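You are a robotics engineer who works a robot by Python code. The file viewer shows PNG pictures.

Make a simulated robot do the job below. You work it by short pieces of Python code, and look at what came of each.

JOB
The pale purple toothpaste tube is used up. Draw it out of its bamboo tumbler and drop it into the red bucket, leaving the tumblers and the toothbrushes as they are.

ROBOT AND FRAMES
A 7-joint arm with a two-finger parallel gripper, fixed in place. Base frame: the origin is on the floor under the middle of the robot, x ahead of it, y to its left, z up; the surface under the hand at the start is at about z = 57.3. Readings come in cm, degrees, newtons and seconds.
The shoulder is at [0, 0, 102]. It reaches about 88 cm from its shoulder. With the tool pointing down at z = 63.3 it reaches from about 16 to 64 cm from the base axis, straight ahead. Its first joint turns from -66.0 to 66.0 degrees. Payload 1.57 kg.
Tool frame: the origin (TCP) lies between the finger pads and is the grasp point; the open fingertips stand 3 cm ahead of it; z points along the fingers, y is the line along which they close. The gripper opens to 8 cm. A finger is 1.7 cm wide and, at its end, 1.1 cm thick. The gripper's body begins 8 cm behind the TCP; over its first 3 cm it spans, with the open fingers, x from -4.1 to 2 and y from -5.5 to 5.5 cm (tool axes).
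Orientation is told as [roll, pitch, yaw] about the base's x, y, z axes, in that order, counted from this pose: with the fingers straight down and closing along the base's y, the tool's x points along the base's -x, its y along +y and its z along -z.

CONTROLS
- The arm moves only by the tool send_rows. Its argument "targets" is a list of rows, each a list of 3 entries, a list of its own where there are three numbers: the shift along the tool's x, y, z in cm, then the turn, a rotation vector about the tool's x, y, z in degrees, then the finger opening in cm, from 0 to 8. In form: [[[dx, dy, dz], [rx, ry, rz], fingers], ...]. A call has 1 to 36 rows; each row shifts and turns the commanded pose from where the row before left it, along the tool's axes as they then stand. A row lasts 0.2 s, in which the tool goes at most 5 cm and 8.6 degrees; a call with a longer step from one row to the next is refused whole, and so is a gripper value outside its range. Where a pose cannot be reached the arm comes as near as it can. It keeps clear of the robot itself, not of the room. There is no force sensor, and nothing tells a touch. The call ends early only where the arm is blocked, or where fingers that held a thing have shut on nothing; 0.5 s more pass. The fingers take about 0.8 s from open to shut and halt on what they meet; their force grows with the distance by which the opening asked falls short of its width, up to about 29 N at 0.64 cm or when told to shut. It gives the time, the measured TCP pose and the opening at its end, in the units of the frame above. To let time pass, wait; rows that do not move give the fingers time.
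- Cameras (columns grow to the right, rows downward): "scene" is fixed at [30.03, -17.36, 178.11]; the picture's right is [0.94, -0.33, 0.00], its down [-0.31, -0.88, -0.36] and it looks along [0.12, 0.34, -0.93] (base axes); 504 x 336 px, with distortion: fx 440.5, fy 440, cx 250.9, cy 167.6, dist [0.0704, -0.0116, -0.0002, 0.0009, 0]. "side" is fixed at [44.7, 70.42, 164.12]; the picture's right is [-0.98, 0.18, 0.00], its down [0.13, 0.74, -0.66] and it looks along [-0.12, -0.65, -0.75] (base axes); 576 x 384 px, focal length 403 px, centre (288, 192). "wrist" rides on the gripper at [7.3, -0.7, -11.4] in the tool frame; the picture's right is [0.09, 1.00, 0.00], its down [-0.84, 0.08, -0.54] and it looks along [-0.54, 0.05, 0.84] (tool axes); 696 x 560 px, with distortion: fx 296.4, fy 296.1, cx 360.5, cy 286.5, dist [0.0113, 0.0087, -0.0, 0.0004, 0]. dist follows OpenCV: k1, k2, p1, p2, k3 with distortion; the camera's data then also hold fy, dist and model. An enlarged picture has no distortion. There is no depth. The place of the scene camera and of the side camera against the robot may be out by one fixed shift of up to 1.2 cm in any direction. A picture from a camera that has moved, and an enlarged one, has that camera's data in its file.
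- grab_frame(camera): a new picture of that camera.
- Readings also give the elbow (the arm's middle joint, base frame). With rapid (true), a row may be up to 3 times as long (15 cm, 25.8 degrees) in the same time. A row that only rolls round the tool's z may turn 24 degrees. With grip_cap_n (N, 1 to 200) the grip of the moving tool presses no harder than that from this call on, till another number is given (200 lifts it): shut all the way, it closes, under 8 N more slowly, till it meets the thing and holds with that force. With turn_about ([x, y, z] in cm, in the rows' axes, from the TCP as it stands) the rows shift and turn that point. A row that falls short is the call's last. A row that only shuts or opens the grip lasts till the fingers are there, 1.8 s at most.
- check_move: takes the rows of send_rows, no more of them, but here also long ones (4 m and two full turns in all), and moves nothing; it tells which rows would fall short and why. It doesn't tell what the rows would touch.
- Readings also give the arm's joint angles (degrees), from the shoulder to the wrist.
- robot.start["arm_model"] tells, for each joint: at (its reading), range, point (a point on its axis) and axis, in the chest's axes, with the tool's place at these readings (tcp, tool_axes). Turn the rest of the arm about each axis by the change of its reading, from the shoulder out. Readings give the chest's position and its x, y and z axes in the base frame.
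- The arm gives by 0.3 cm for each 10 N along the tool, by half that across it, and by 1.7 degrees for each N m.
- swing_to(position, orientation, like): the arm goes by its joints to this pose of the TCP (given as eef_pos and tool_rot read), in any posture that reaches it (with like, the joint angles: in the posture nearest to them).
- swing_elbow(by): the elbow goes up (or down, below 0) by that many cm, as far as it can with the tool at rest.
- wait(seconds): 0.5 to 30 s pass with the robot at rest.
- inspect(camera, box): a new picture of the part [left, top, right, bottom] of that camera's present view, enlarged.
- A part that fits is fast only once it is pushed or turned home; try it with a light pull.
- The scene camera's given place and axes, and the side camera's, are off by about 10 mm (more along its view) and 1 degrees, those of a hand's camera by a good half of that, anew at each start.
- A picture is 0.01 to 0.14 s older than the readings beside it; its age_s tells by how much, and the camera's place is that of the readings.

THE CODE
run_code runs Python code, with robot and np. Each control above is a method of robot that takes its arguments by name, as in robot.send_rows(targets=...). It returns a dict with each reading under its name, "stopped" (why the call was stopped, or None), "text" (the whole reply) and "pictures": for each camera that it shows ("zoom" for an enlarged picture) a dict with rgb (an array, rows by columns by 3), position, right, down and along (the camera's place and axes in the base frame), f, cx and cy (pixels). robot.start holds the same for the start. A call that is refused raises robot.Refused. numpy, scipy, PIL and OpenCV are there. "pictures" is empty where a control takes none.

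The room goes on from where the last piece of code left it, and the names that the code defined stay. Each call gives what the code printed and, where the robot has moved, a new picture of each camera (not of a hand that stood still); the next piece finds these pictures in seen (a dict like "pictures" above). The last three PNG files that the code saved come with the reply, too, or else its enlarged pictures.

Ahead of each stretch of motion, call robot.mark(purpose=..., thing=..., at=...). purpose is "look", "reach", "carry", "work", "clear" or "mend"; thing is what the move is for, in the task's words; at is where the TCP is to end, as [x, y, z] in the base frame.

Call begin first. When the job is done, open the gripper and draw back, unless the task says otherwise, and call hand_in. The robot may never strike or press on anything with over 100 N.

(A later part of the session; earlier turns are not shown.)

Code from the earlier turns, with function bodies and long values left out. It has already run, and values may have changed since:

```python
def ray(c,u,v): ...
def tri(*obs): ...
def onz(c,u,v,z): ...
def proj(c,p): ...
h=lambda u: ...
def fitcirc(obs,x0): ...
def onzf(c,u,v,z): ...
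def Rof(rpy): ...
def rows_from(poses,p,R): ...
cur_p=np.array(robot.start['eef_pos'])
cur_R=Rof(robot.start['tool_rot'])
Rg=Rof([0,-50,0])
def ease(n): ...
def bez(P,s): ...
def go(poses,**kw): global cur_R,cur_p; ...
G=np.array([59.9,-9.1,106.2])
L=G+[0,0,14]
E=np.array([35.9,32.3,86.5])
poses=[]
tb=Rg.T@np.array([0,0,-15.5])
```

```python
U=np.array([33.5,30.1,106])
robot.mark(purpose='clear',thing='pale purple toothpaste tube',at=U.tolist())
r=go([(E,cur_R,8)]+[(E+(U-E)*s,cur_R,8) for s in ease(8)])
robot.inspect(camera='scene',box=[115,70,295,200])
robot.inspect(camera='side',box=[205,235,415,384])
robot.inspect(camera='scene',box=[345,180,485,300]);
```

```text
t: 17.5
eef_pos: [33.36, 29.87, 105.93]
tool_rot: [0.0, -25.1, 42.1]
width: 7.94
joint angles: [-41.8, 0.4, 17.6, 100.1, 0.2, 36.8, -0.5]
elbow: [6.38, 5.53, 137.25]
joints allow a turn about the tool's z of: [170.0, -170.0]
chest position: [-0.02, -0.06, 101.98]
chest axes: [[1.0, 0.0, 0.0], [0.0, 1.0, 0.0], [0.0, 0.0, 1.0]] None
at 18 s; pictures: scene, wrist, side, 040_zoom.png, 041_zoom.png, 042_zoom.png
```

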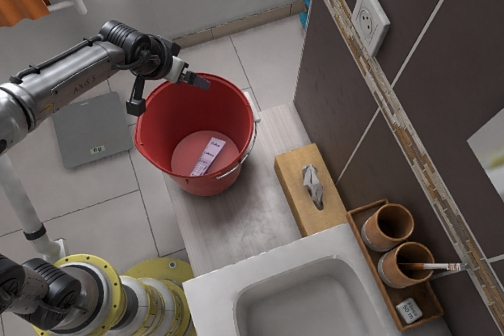

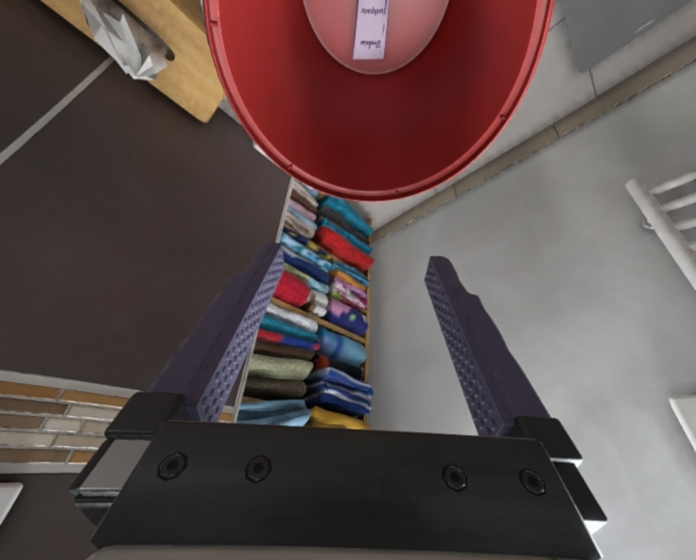

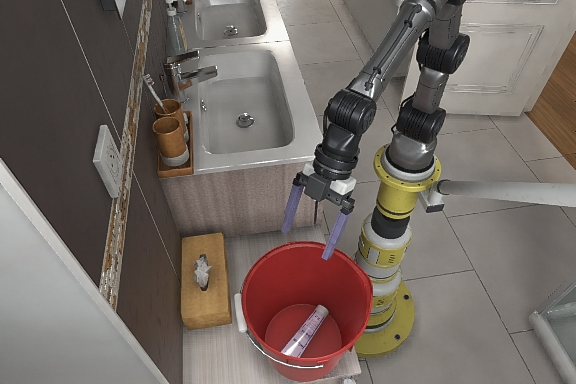

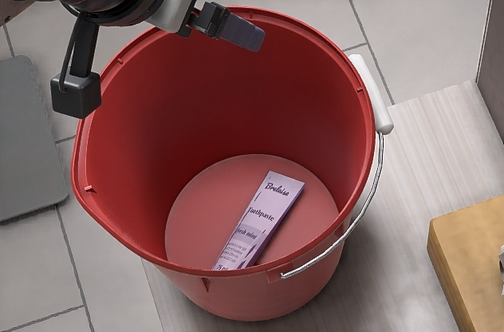

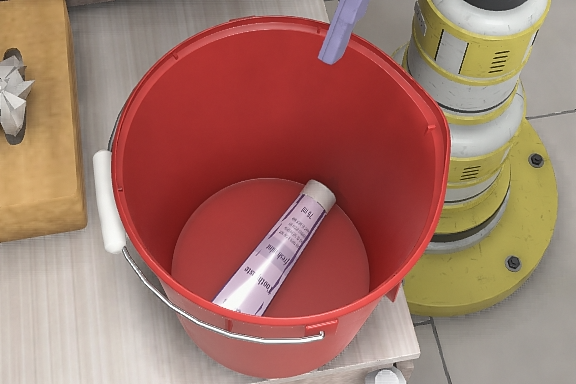

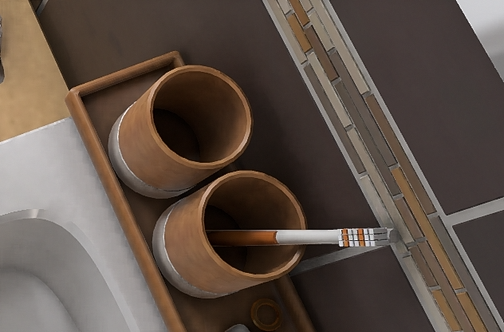

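Request:
hand_in()

```text
Handed in.
```

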